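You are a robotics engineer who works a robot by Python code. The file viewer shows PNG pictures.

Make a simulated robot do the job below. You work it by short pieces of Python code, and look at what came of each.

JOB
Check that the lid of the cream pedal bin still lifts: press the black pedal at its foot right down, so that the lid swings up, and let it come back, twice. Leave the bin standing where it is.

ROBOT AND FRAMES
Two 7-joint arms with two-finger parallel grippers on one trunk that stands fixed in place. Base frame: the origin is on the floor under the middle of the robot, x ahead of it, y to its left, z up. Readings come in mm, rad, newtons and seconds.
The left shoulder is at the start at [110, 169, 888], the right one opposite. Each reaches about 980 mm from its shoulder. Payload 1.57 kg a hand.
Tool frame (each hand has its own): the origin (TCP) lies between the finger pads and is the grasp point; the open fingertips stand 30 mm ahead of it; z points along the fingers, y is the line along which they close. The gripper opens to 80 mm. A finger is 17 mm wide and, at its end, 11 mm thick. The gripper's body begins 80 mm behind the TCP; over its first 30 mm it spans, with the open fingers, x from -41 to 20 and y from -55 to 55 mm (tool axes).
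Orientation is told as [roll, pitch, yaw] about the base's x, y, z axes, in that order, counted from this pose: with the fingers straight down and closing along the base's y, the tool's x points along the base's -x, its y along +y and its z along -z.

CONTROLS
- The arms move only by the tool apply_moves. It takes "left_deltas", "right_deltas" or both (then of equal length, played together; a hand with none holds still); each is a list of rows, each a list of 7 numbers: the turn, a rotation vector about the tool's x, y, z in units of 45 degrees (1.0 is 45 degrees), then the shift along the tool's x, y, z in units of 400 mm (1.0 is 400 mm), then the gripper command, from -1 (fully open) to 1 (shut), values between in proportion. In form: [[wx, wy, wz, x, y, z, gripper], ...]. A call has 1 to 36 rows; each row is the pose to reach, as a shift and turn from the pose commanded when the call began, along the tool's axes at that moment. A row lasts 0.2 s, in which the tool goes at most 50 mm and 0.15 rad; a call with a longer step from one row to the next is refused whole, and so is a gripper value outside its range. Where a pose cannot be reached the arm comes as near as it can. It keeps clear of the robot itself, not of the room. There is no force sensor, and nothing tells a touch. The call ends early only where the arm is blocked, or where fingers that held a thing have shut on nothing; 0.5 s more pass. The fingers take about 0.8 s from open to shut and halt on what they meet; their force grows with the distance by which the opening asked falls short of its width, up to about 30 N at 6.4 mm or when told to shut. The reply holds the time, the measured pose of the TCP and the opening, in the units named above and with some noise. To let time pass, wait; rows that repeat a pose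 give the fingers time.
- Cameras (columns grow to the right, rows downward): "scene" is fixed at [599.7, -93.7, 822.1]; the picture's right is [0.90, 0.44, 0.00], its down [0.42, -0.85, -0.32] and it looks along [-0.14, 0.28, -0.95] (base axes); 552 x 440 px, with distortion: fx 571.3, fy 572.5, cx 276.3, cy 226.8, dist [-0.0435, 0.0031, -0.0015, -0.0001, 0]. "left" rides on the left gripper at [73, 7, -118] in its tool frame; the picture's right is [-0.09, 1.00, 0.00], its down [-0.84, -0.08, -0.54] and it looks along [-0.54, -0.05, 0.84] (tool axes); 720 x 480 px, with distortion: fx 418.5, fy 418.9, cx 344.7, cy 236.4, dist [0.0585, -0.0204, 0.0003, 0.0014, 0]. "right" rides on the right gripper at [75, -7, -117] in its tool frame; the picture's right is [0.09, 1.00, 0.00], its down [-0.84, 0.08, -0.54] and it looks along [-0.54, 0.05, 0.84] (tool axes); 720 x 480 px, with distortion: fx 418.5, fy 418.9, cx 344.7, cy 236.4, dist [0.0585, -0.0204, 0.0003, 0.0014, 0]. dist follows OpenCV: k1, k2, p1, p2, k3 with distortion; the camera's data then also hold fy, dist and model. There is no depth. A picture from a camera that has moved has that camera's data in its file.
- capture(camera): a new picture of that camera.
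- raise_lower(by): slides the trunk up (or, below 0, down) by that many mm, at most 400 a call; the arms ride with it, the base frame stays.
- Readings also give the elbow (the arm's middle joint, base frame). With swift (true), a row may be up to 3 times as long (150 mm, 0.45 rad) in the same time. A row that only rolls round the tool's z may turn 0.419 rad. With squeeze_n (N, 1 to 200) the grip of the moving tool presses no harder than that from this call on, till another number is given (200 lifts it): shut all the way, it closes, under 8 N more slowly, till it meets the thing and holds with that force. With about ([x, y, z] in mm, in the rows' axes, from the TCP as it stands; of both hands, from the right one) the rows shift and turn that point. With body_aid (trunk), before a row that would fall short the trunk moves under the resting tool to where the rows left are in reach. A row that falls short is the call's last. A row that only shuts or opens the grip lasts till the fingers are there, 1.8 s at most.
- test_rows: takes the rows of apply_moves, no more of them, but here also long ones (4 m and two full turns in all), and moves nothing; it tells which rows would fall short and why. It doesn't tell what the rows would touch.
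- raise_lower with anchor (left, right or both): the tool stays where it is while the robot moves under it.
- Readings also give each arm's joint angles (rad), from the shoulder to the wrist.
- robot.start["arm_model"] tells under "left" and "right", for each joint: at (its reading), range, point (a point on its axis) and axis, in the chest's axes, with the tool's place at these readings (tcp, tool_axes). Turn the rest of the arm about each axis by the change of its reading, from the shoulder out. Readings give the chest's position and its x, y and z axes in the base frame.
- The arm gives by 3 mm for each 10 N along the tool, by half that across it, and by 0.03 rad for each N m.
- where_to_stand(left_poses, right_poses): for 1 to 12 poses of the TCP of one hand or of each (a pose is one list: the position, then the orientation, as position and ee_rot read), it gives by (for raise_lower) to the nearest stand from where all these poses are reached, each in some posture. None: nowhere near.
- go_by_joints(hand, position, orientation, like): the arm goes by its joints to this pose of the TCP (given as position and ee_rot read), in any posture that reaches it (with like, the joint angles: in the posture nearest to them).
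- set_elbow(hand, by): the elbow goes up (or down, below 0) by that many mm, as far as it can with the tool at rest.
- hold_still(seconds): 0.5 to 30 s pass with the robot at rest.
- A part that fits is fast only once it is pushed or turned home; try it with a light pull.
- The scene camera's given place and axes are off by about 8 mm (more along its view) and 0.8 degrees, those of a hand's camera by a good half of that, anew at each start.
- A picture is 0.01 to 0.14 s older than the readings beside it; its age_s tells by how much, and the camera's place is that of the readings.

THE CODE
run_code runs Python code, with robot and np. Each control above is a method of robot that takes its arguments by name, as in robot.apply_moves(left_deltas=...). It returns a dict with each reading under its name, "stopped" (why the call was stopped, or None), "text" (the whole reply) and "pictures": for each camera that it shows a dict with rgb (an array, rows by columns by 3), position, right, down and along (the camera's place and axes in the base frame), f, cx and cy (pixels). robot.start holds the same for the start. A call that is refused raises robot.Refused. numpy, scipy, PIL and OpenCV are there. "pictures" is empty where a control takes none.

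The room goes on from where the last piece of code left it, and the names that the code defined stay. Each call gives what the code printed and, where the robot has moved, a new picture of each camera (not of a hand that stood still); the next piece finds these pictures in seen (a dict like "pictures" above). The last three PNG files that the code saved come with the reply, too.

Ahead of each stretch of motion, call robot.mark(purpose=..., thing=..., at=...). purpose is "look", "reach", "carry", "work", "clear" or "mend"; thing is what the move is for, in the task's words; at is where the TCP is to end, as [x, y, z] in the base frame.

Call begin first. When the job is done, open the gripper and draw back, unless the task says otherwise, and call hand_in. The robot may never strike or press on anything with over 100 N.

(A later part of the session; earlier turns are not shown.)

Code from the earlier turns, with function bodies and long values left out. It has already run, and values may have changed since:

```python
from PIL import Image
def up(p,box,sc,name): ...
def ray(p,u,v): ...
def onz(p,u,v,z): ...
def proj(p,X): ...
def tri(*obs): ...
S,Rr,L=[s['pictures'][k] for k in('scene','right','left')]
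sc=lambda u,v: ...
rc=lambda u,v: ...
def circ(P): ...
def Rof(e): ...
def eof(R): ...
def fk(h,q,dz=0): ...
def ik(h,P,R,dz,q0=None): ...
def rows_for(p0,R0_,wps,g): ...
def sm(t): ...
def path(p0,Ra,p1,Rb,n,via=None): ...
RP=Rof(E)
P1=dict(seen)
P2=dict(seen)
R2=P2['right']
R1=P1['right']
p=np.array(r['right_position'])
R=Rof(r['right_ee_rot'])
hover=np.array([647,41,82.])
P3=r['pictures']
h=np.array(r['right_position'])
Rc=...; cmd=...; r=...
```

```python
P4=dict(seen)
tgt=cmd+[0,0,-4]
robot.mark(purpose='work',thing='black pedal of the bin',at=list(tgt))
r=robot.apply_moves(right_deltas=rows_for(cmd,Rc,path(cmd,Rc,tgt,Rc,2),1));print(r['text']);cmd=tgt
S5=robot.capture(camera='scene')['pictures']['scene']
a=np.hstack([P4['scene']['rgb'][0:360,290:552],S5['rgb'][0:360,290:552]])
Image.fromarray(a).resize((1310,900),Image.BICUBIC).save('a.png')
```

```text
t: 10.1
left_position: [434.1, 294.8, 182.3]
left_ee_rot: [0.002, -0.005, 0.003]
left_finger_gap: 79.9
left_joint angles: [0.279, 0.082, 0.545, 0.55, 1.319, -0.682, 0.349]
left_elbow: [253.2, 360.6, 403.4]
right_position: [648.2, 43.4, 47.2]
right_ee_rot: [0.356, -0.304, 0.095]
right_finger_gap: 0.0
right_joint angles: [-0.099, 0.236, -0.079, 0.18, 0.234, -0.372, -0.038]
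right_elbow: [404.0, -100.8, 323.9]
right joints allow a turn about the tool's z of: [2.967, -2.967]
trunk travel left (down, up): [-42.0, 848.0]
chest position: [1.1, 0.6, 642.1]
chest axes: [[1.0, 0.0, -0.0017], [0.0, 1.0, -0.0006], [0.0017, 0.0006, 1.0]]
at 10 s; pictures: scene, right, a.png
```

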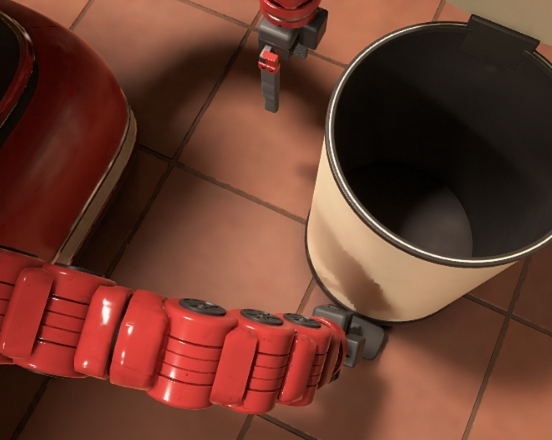

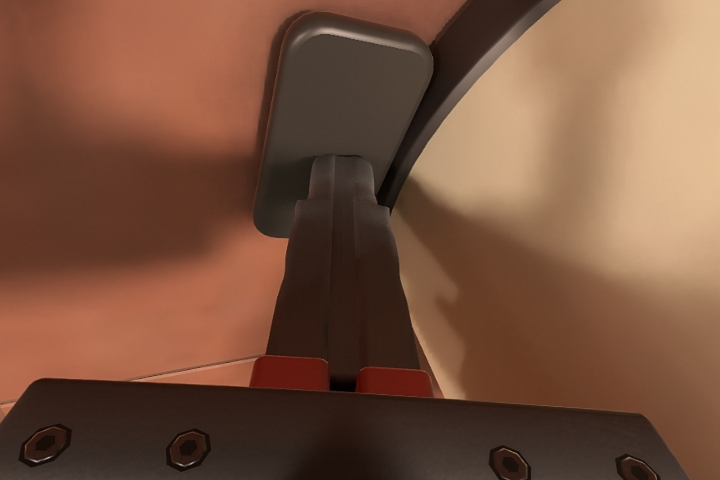

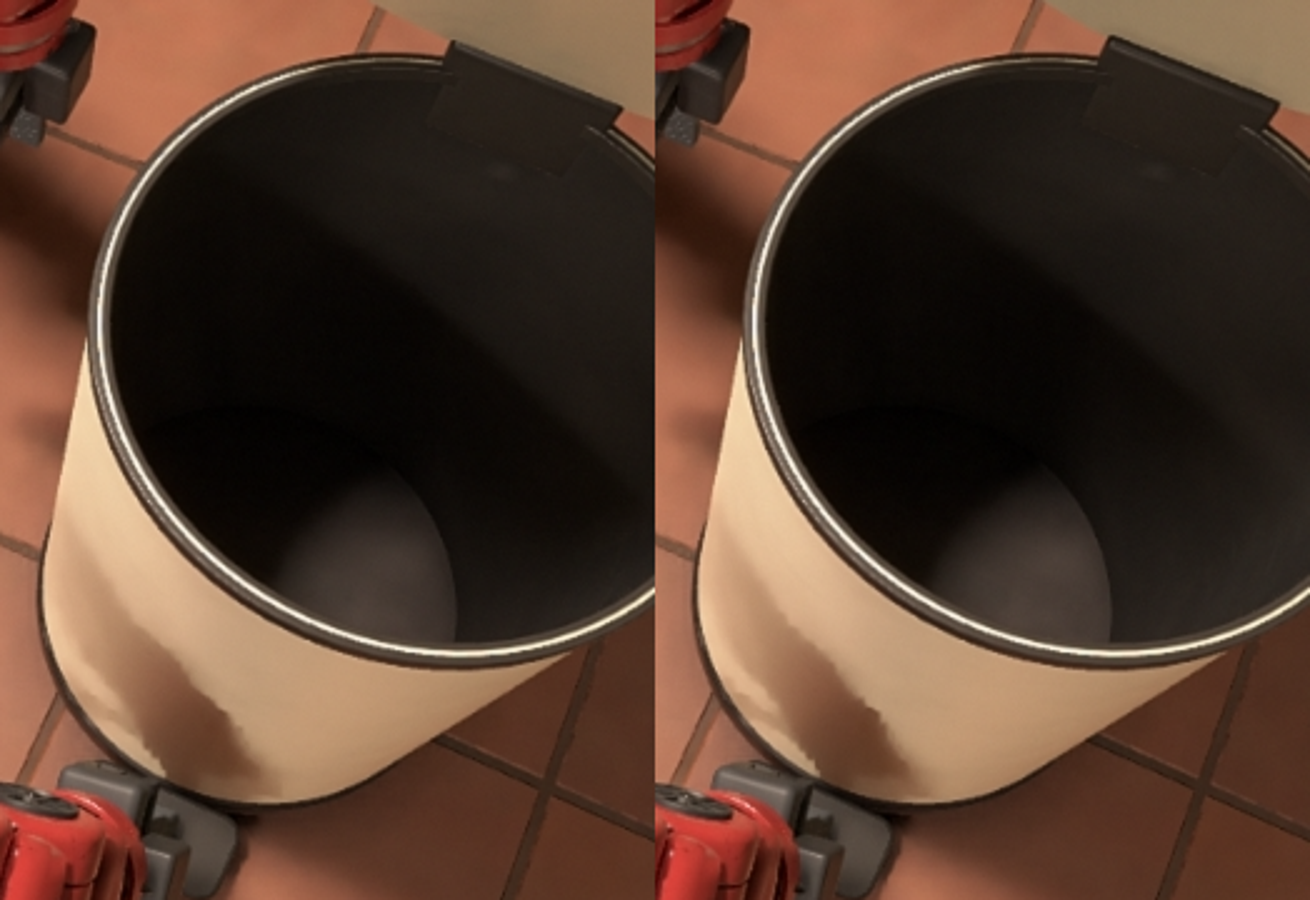

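```python
P5=dict(seen)
tgt=cmd+[0,0,-4]
robot.mark(purpose='work',thing='black pedal of the bin',at=list(tgt))
r=robot.apply_moves(right_deltas=rows_for(cmd,Rc,path(cmd,Rc,tgt,Rc,2),1));print(r['text']);cmd=tgt
S6=robot.capture(camera='scene')['pictures']['scene']
a=np.hstack([S5['rgb'][0:360,290:552],S6['rgb'][0:360,290:552]])
Image.fromarray(a).resize((1310,900),Image.BICUBIC).save('a.png')
```

```text
t: 10.8
left_position: [434.1, 294.8, 182.6]
left_ee_rot: [0.002, -0.005, 0.003]
left_finger_gap: 79.9
left_joint angles: [0.279, 0.082, 0.545, 0.55, 1.318, -0.682, 0.349]
left_elbow: [255.5, 359.9, 400.5]
right_position: [646.9, 42.6, 46.5]
right_ee_rot: [0.356, -0.304, 0.095]
right_finger_gap: 0.0
right_joint angles: [-0.098, 0.237, -0.079, 0.176, 0.236, -0.368, -0.042]
right_elbow: [405.5, -99.2, 323.6]
right joints allow a turn about the tool's z of: [2.967, -2.967]
trunk travel left (down, up): [-42.0, 848.0]
chest position: [0.2, 1.7, 642.3]
chest axes: [[1.0, -0.0001, -0.001], [0.0001, 1.0, -0.0006], [0.001, 0.0006, 1.0]]
at 11 s; pictures: scene, a.png
```

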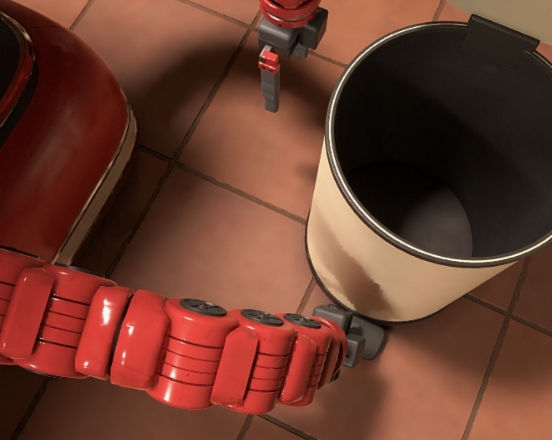

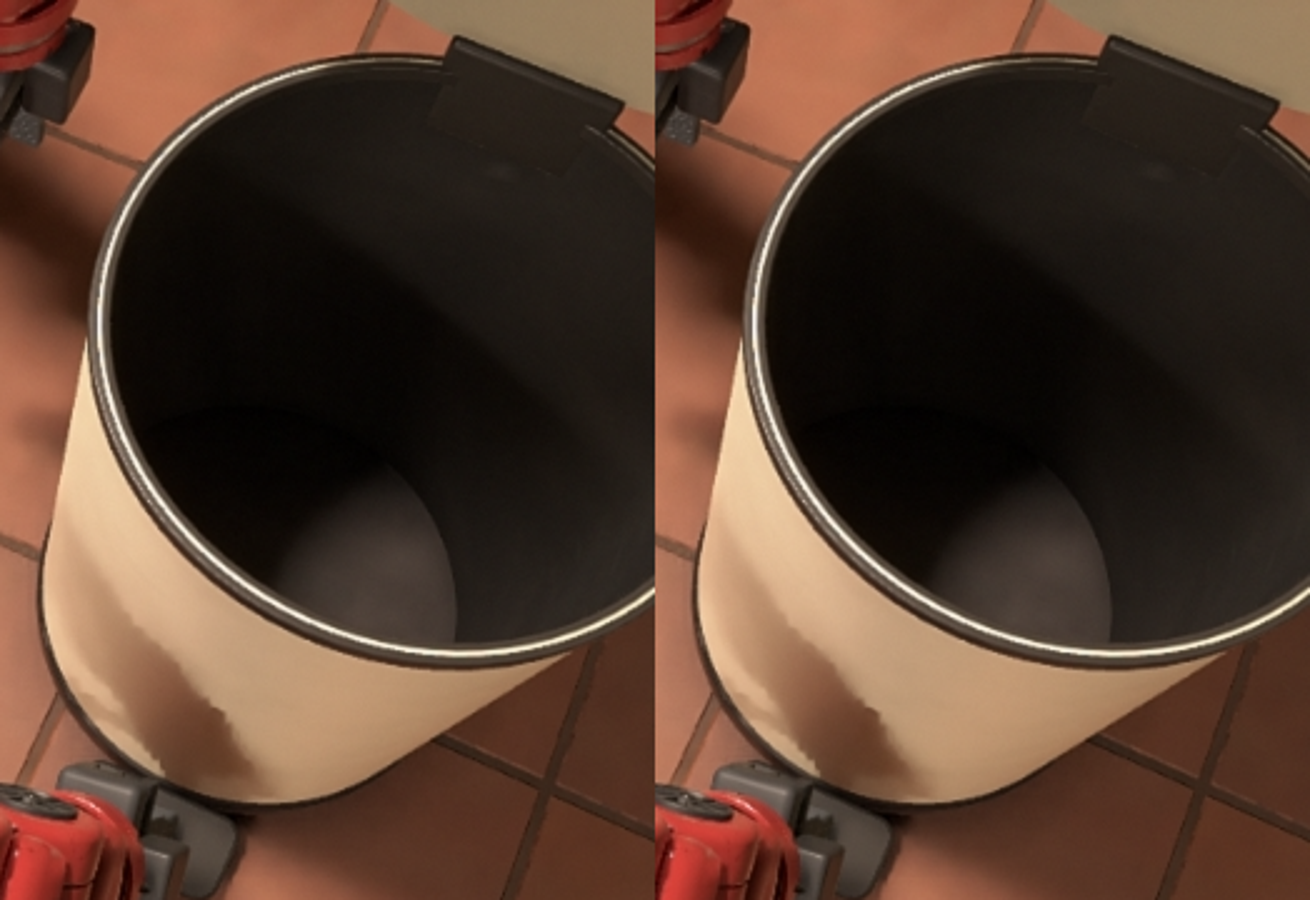

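```python
tgt=hover.copy()
robot.mark(purpose='work',thing='black pedal of the bin',at=list(tgt))
r=robot.apply_moves(right_deltas=rows_for(cmd,Rc,path(cmd,Rc,tgt,Rc,8),1));print(r['text']);cmd=tgt
```

```text
t: 12.8
left_position: [434.2, 295.0, 182.2]
left_ee_rot: [0.002, -0.005, 0.003]
left_finger_gap: 79.9
left_joint angles: [0.281, 0.082, 0.545, 0.55, 1.319, -0.682, 0.349]
left_elbow: [250.0, 359.3, 401.3]
right_position: [645.7, 40.3, 80.9]
right_ee_rot: [0.348, -0.3, 0.097]
right_finger_gap: 0.0
right_joint angles: [-0.11, 0.216, -0.079, 0.246, 0.202, -0.438, 0.014]
right_elbow: [397.0, -102.5, 328.8]
right joints allow a turn about the tool's z of: [2.967, -2.967]
trunk travel left (down, up): [-42.0, 848.0]
chest position: [2.3, 0.2, 642.4]
chest axes: [[1.0, 0.0, -0.0024], [0.0, 1.0, -0.0007], [0.0024, 0.0007, 1.0]]
at 13 s; pictures: scene, right
```

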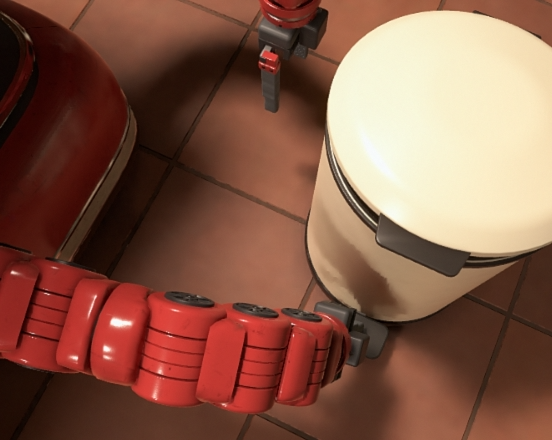

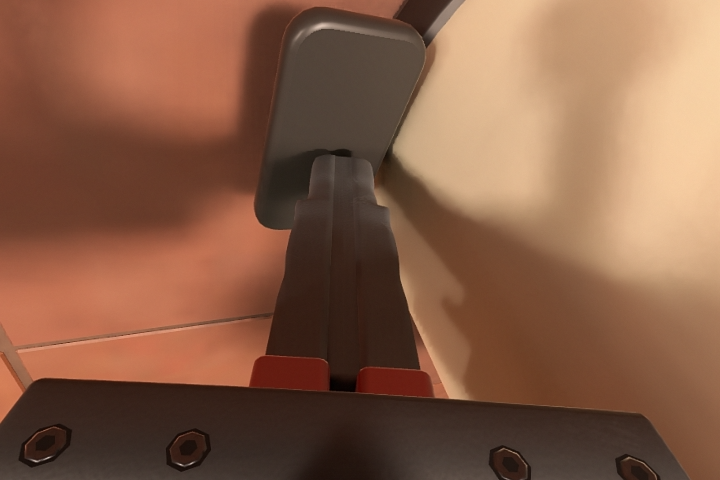

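```python
P7=dict(seen)
c=robot.capture(camera='scene');print(c['text']);S7=c['pictures']['scene']
c=robot.capture(camera='right');print(c['text']);R7=c['pictures']['right']
L7=robot.capture(camera='left')['pictures']['left']
a=np.hstack([S['rgb'][0:380,290:552],P7['scene']['rgb'][0:380,290:552],S7['rgb'][0:380,290:552]])
Image.fromarray(a).resize((1572,760),Image.BICUBIC).save('a.png')
Image.fromarray(np.hstack([P7['right']['rgb'][0:260,200:500],R7['rgb'][0:260,200:500]])).resize((1500,650),Image.BICUBIC).save('b.png')
Image.fromarray(np.hstack([P2['left']['rgb'][280:430,0:150],L7['rgb'][280:430,0:150]])).resize((1500,750),Image.BICUBIC).save('c.png')
```

```text
taken
taken
at 13 s; pictures: a.png, b.png, c.png
```

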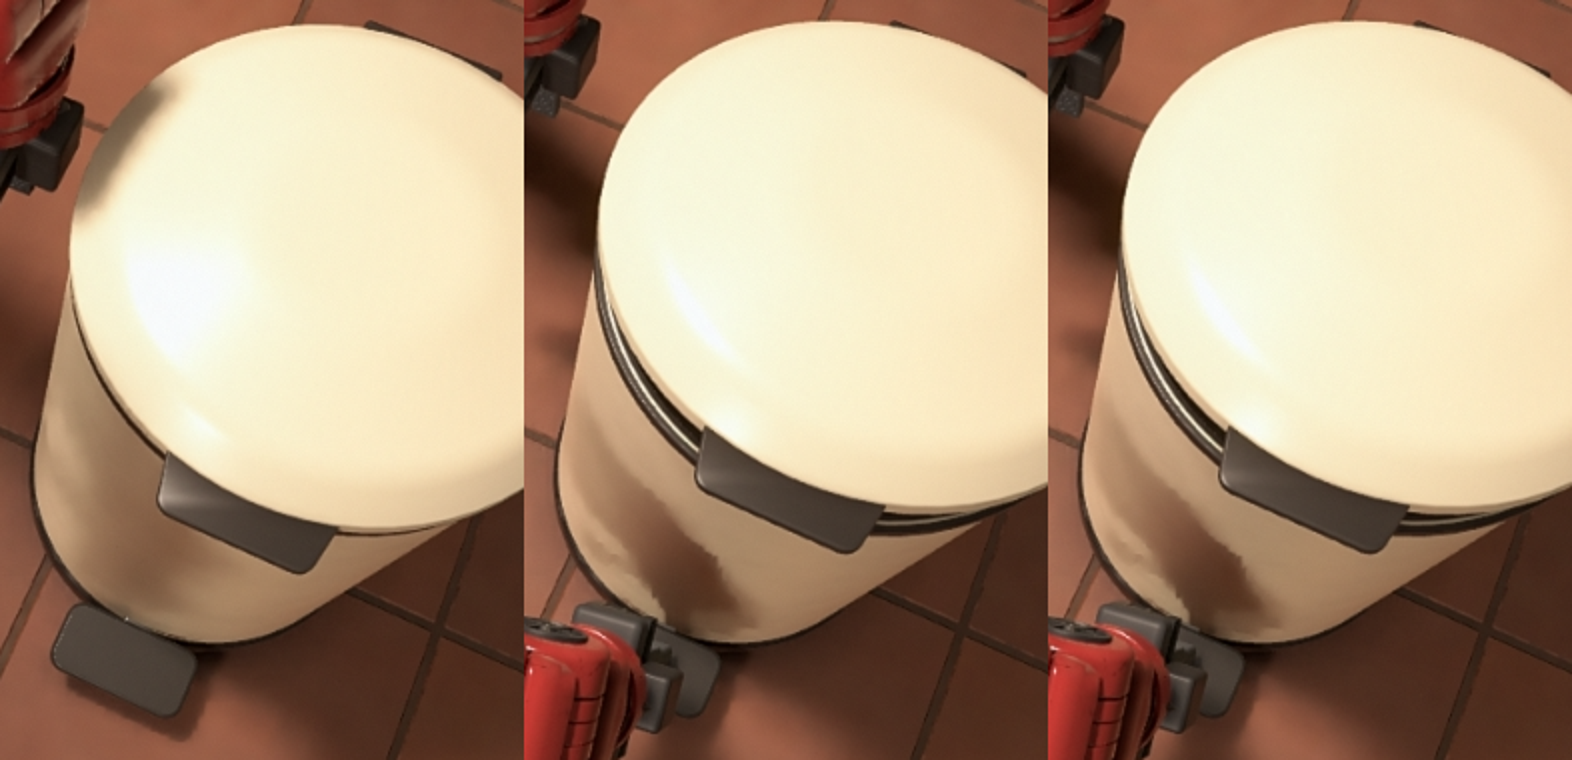

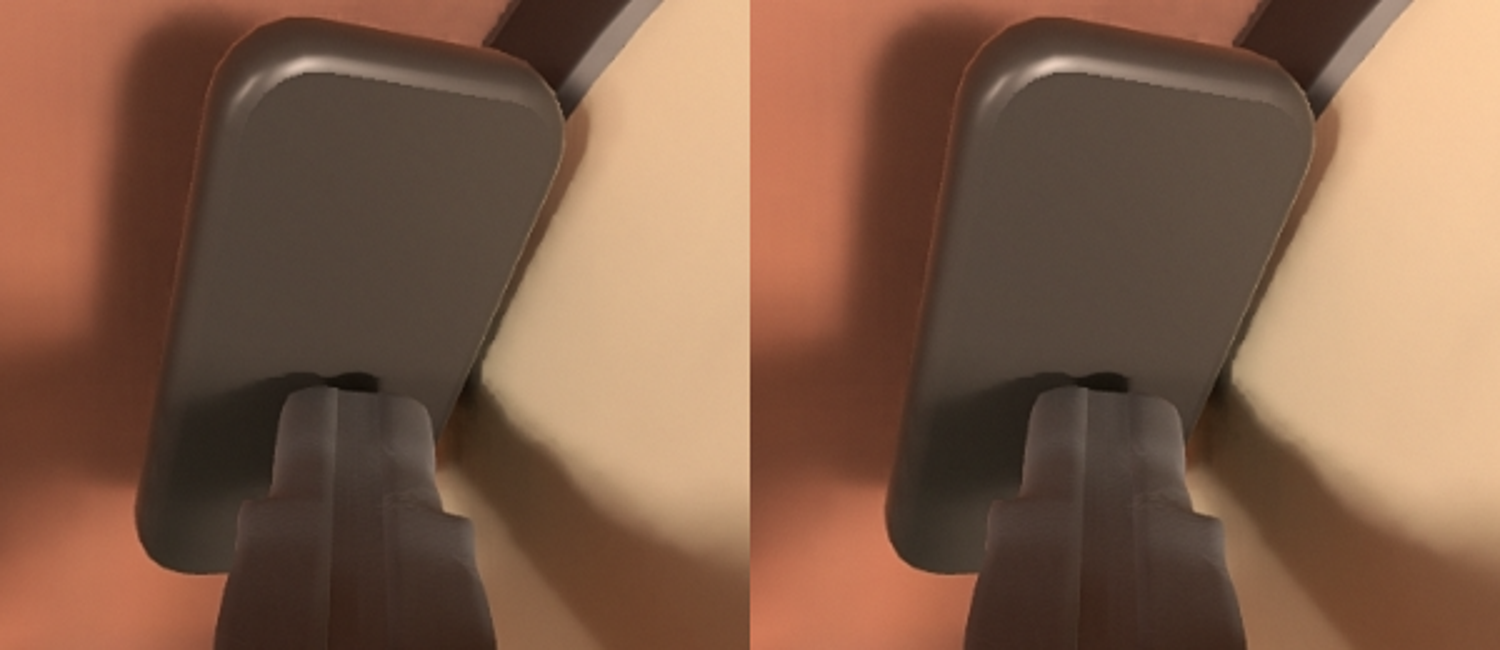

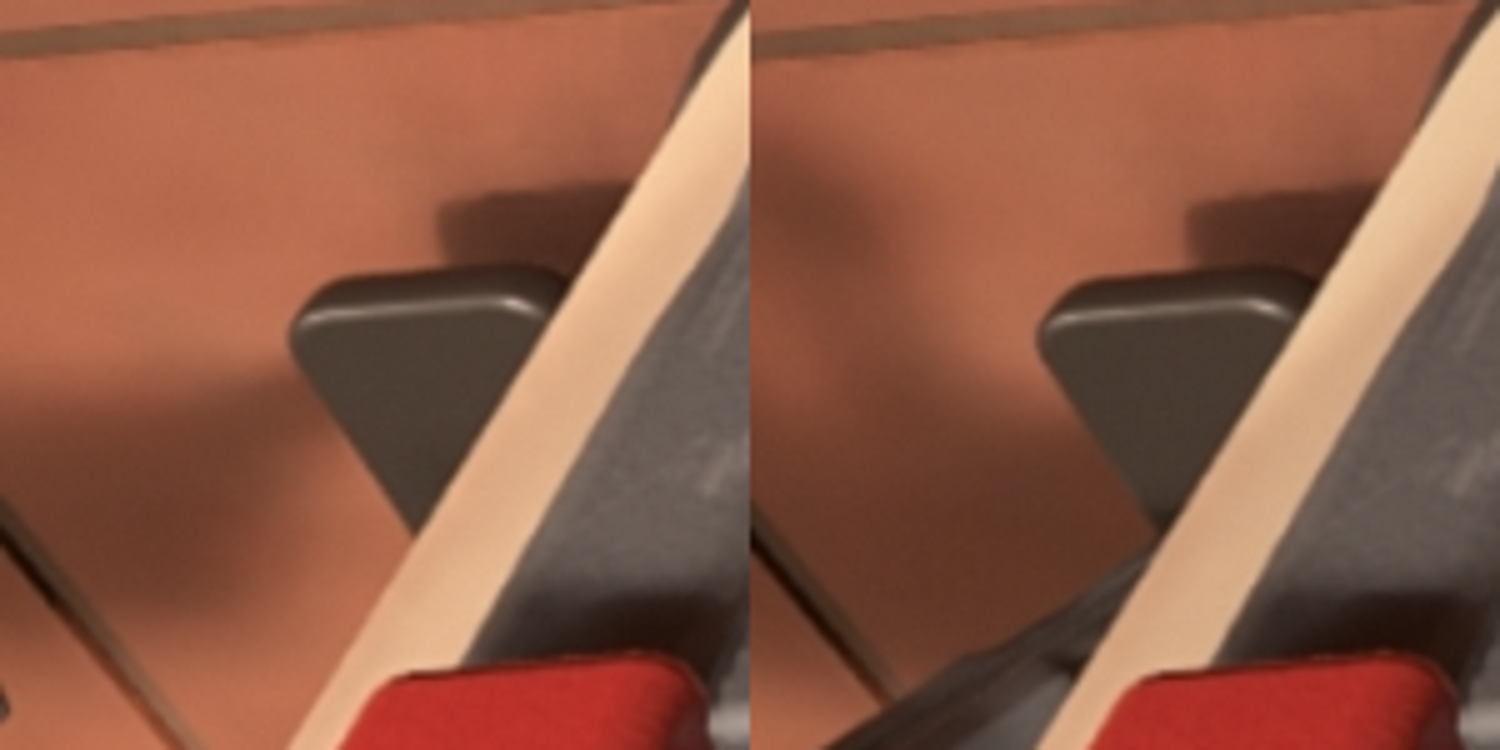

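```python
r=robot.hold_still(seconds=1.0);print(r['t'],r['right_position'])
S8=robot.capture(camera='scene')['pictures']['scene']
a=np.hstack([S['rgb'][0:380,290:552],S7['rgb'][0:380,290:552],S8['rgb'][0:380,290:552]])
Image.fromarray(a).resize((1572,760),Image.BICUBIC).save('a.png')
```

```text
13.9 [645.9, 40.3, 81.1]
at 14 s; pictures: scene, a.png
```

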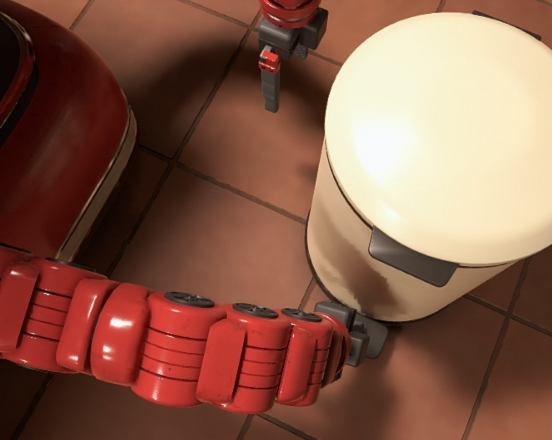

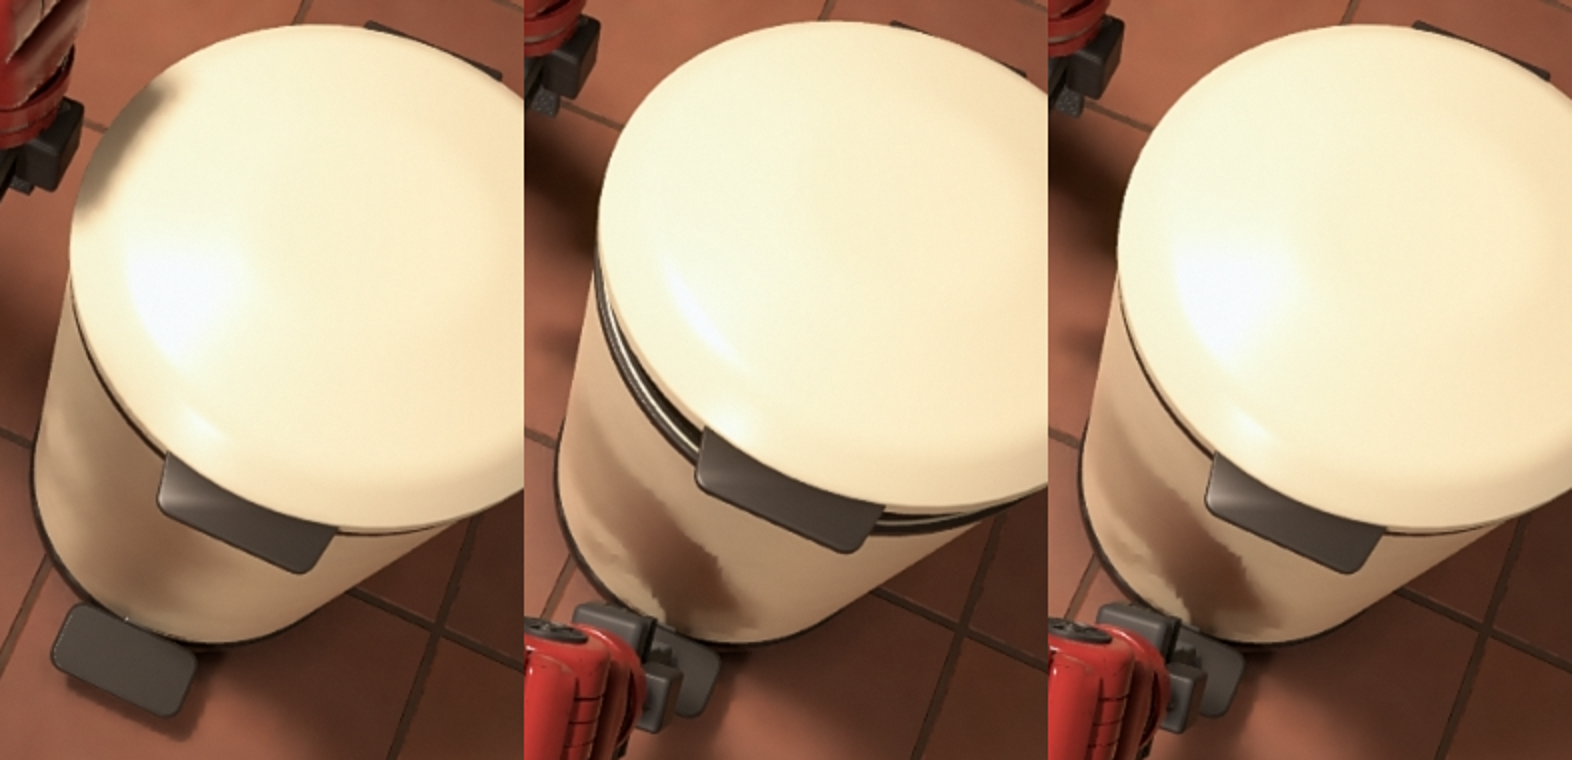

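```python
tgt=np.array([647,41,41.])
robot.mark(purpose='work',thing='black pedal of the bin',at=[647,42,46])
r=robot.apply_moves(right_deltas=rows_for(cmd,Rc,path(cmd,Rc,tgt,Rc,9),1));print(r['text']);cmd=tgt
S9=robot.capture(camera='scene')['pictures']['scene']
a=np.hstack([S6['rgb'][0:380,290:552],S9['rgb'][0:380,290:552]])
Image.fromarray(a).resize((1048,760),Image.BICUBIC).save('a.png')
```

```text
t: 15.9
left_position: [435.1, 293.6, 181.6]
left_ee_rot: [0.002, -0.005, 0.003]
left_finger_gap: 79.9
left_joint angles: [0.279, 0.082, 0.545, 0.55, 1.318, -0.682, 0.349]
left_elbow: [251.1, 360.3, 401.2]
right_position: [648.0, 41.3, 47.2]
right_ee_rot: [0.354, -0.307, 0.096]
right_finger_gap: 0.0
right_joint angles: [-0.096, 0.236, -0.08, 0.18, 0.23, -0.37, -0.042]
right_elbow: [403.6, -102.7, 324.1]
right joints allow a turn about the tool's z of: [2.967, -2.967]
trunk travel left (down, up): [-42.0, 848.0]
chest position: [0.5, 1.0, 642.3]
chest axes: [[1.0, 0.0001, -0.001], [-0.0001, 1.0, -0.0006], [0.001, 0.0006, 1.0]]
at 16 s; pictures: scene, right, a.png
```

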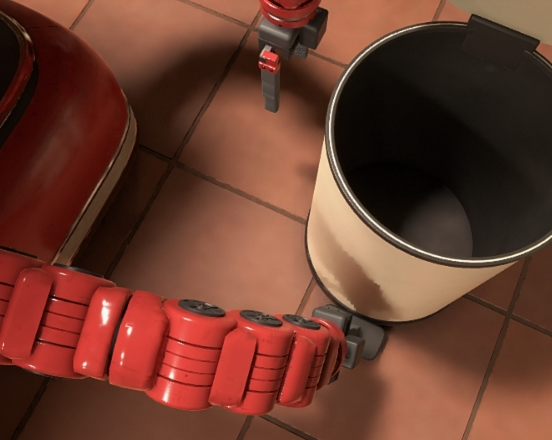

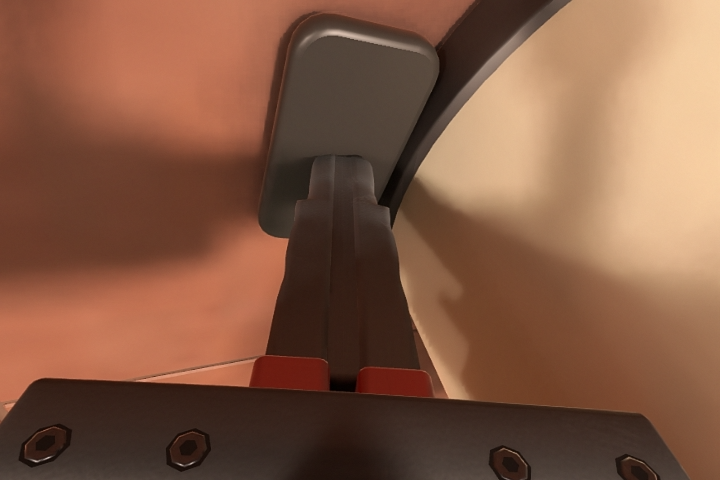

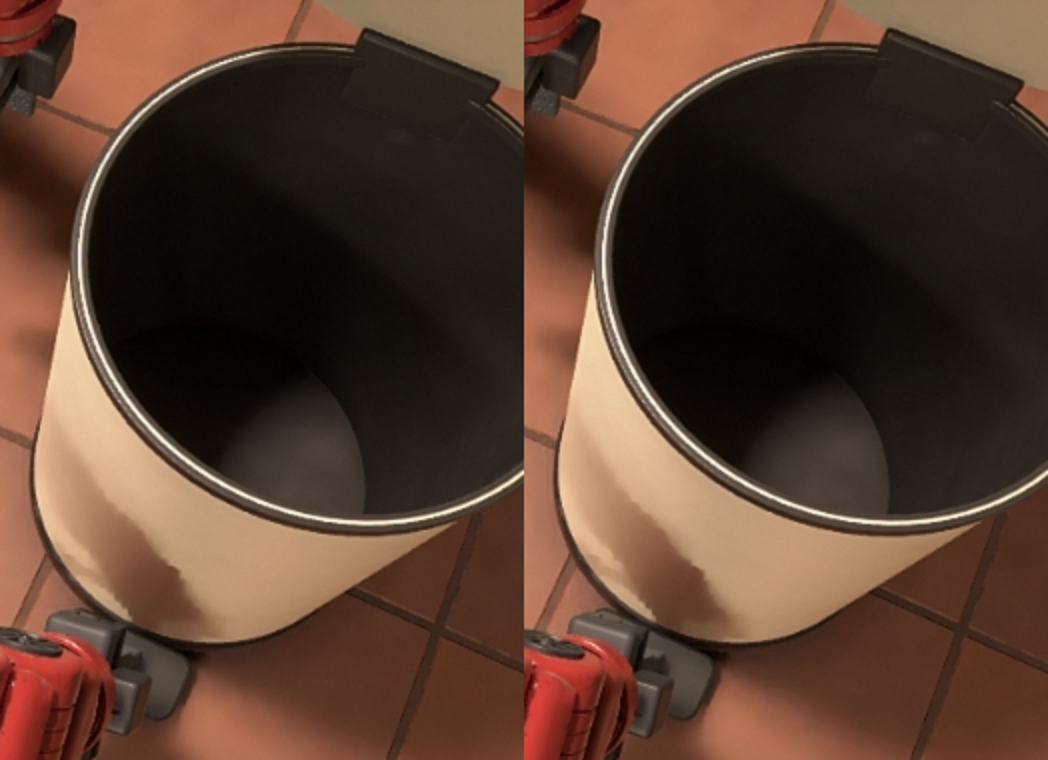

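```python
up1=np.array([647,40,86.]);end=np.array([585,-100,185.])
print(robot.test_rows(right_deltas=rows_for(cmd,Rc,[(up1,Rc),(end,Rc)],1))['text'])
robot.mark(purpose='work',thing='black pedal of the bin',at=list(up1))
r=robot.apply_moves(right_deltas=rows_for(cmd,Rc,path(cmd,Rc,up1,Rc,6),1));cmd=up1
robot.mark(purpose='clear',thing='black pedal of the bin',at=list(end))
r=robot.apply_moves(right_deltas=rows_for(cmd,Rc,path(cmd,Rc,end,Rc,7,via=[628,-10,145]),[1,1,0.6,0,-0.6,-1,-1]));cmd=end;print(r['text'])
```

```text
every row is in reach
t: 19.9
left_position: [435.1, 293.4, 181.3]
left_ee_rot: [0.002, -0.005, 0.003]
left_finger_gap: 79.9
left_joint angles: [0.279, 0.082, 0.545, 0.55, 1.319, -0.682, 0.349]
left_elbow: [252.7, 361.5, 400.5]
right_position: [587.6, -100.5, 183.7]
right_ee_rot: [0.349, -0.303, 0.098]
right_finger_gap: 80.0
right_joint angles: [0.15, 0.12, -0.051, 0.48, 0.356, -0.682, -0.075]
right_elbow: [346.2, -186.2, 327.6]
right joints allow a turn about the tool's z of: [3.142, -3.142]
trunk travel left (down, up): [-42.0, 848.0]
chest position: [1.2, -0.5, 643.0]
chest axes: [[1.0, 0.0, -0.0022], [0.0, 1.0, -0.0004], [0.0022, 0.0004, 1.0]]
at 20 s; pictures: scene, right
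```

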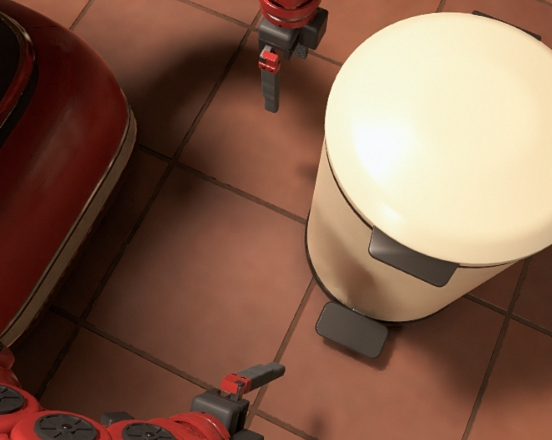

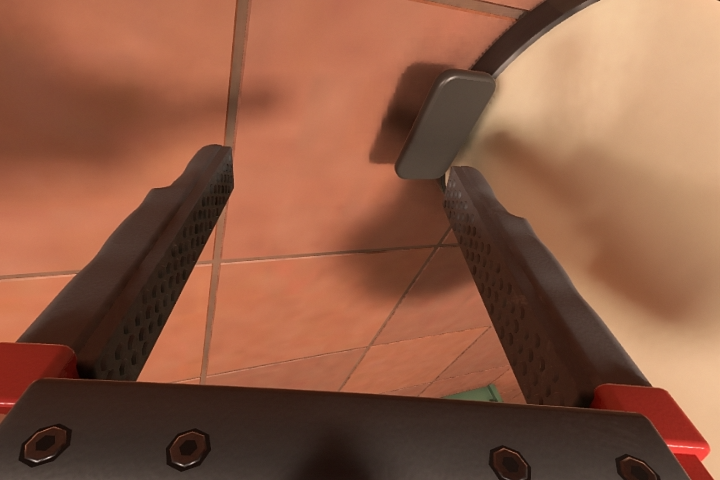

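Request:
hand_in()

```text
Handed in.
```

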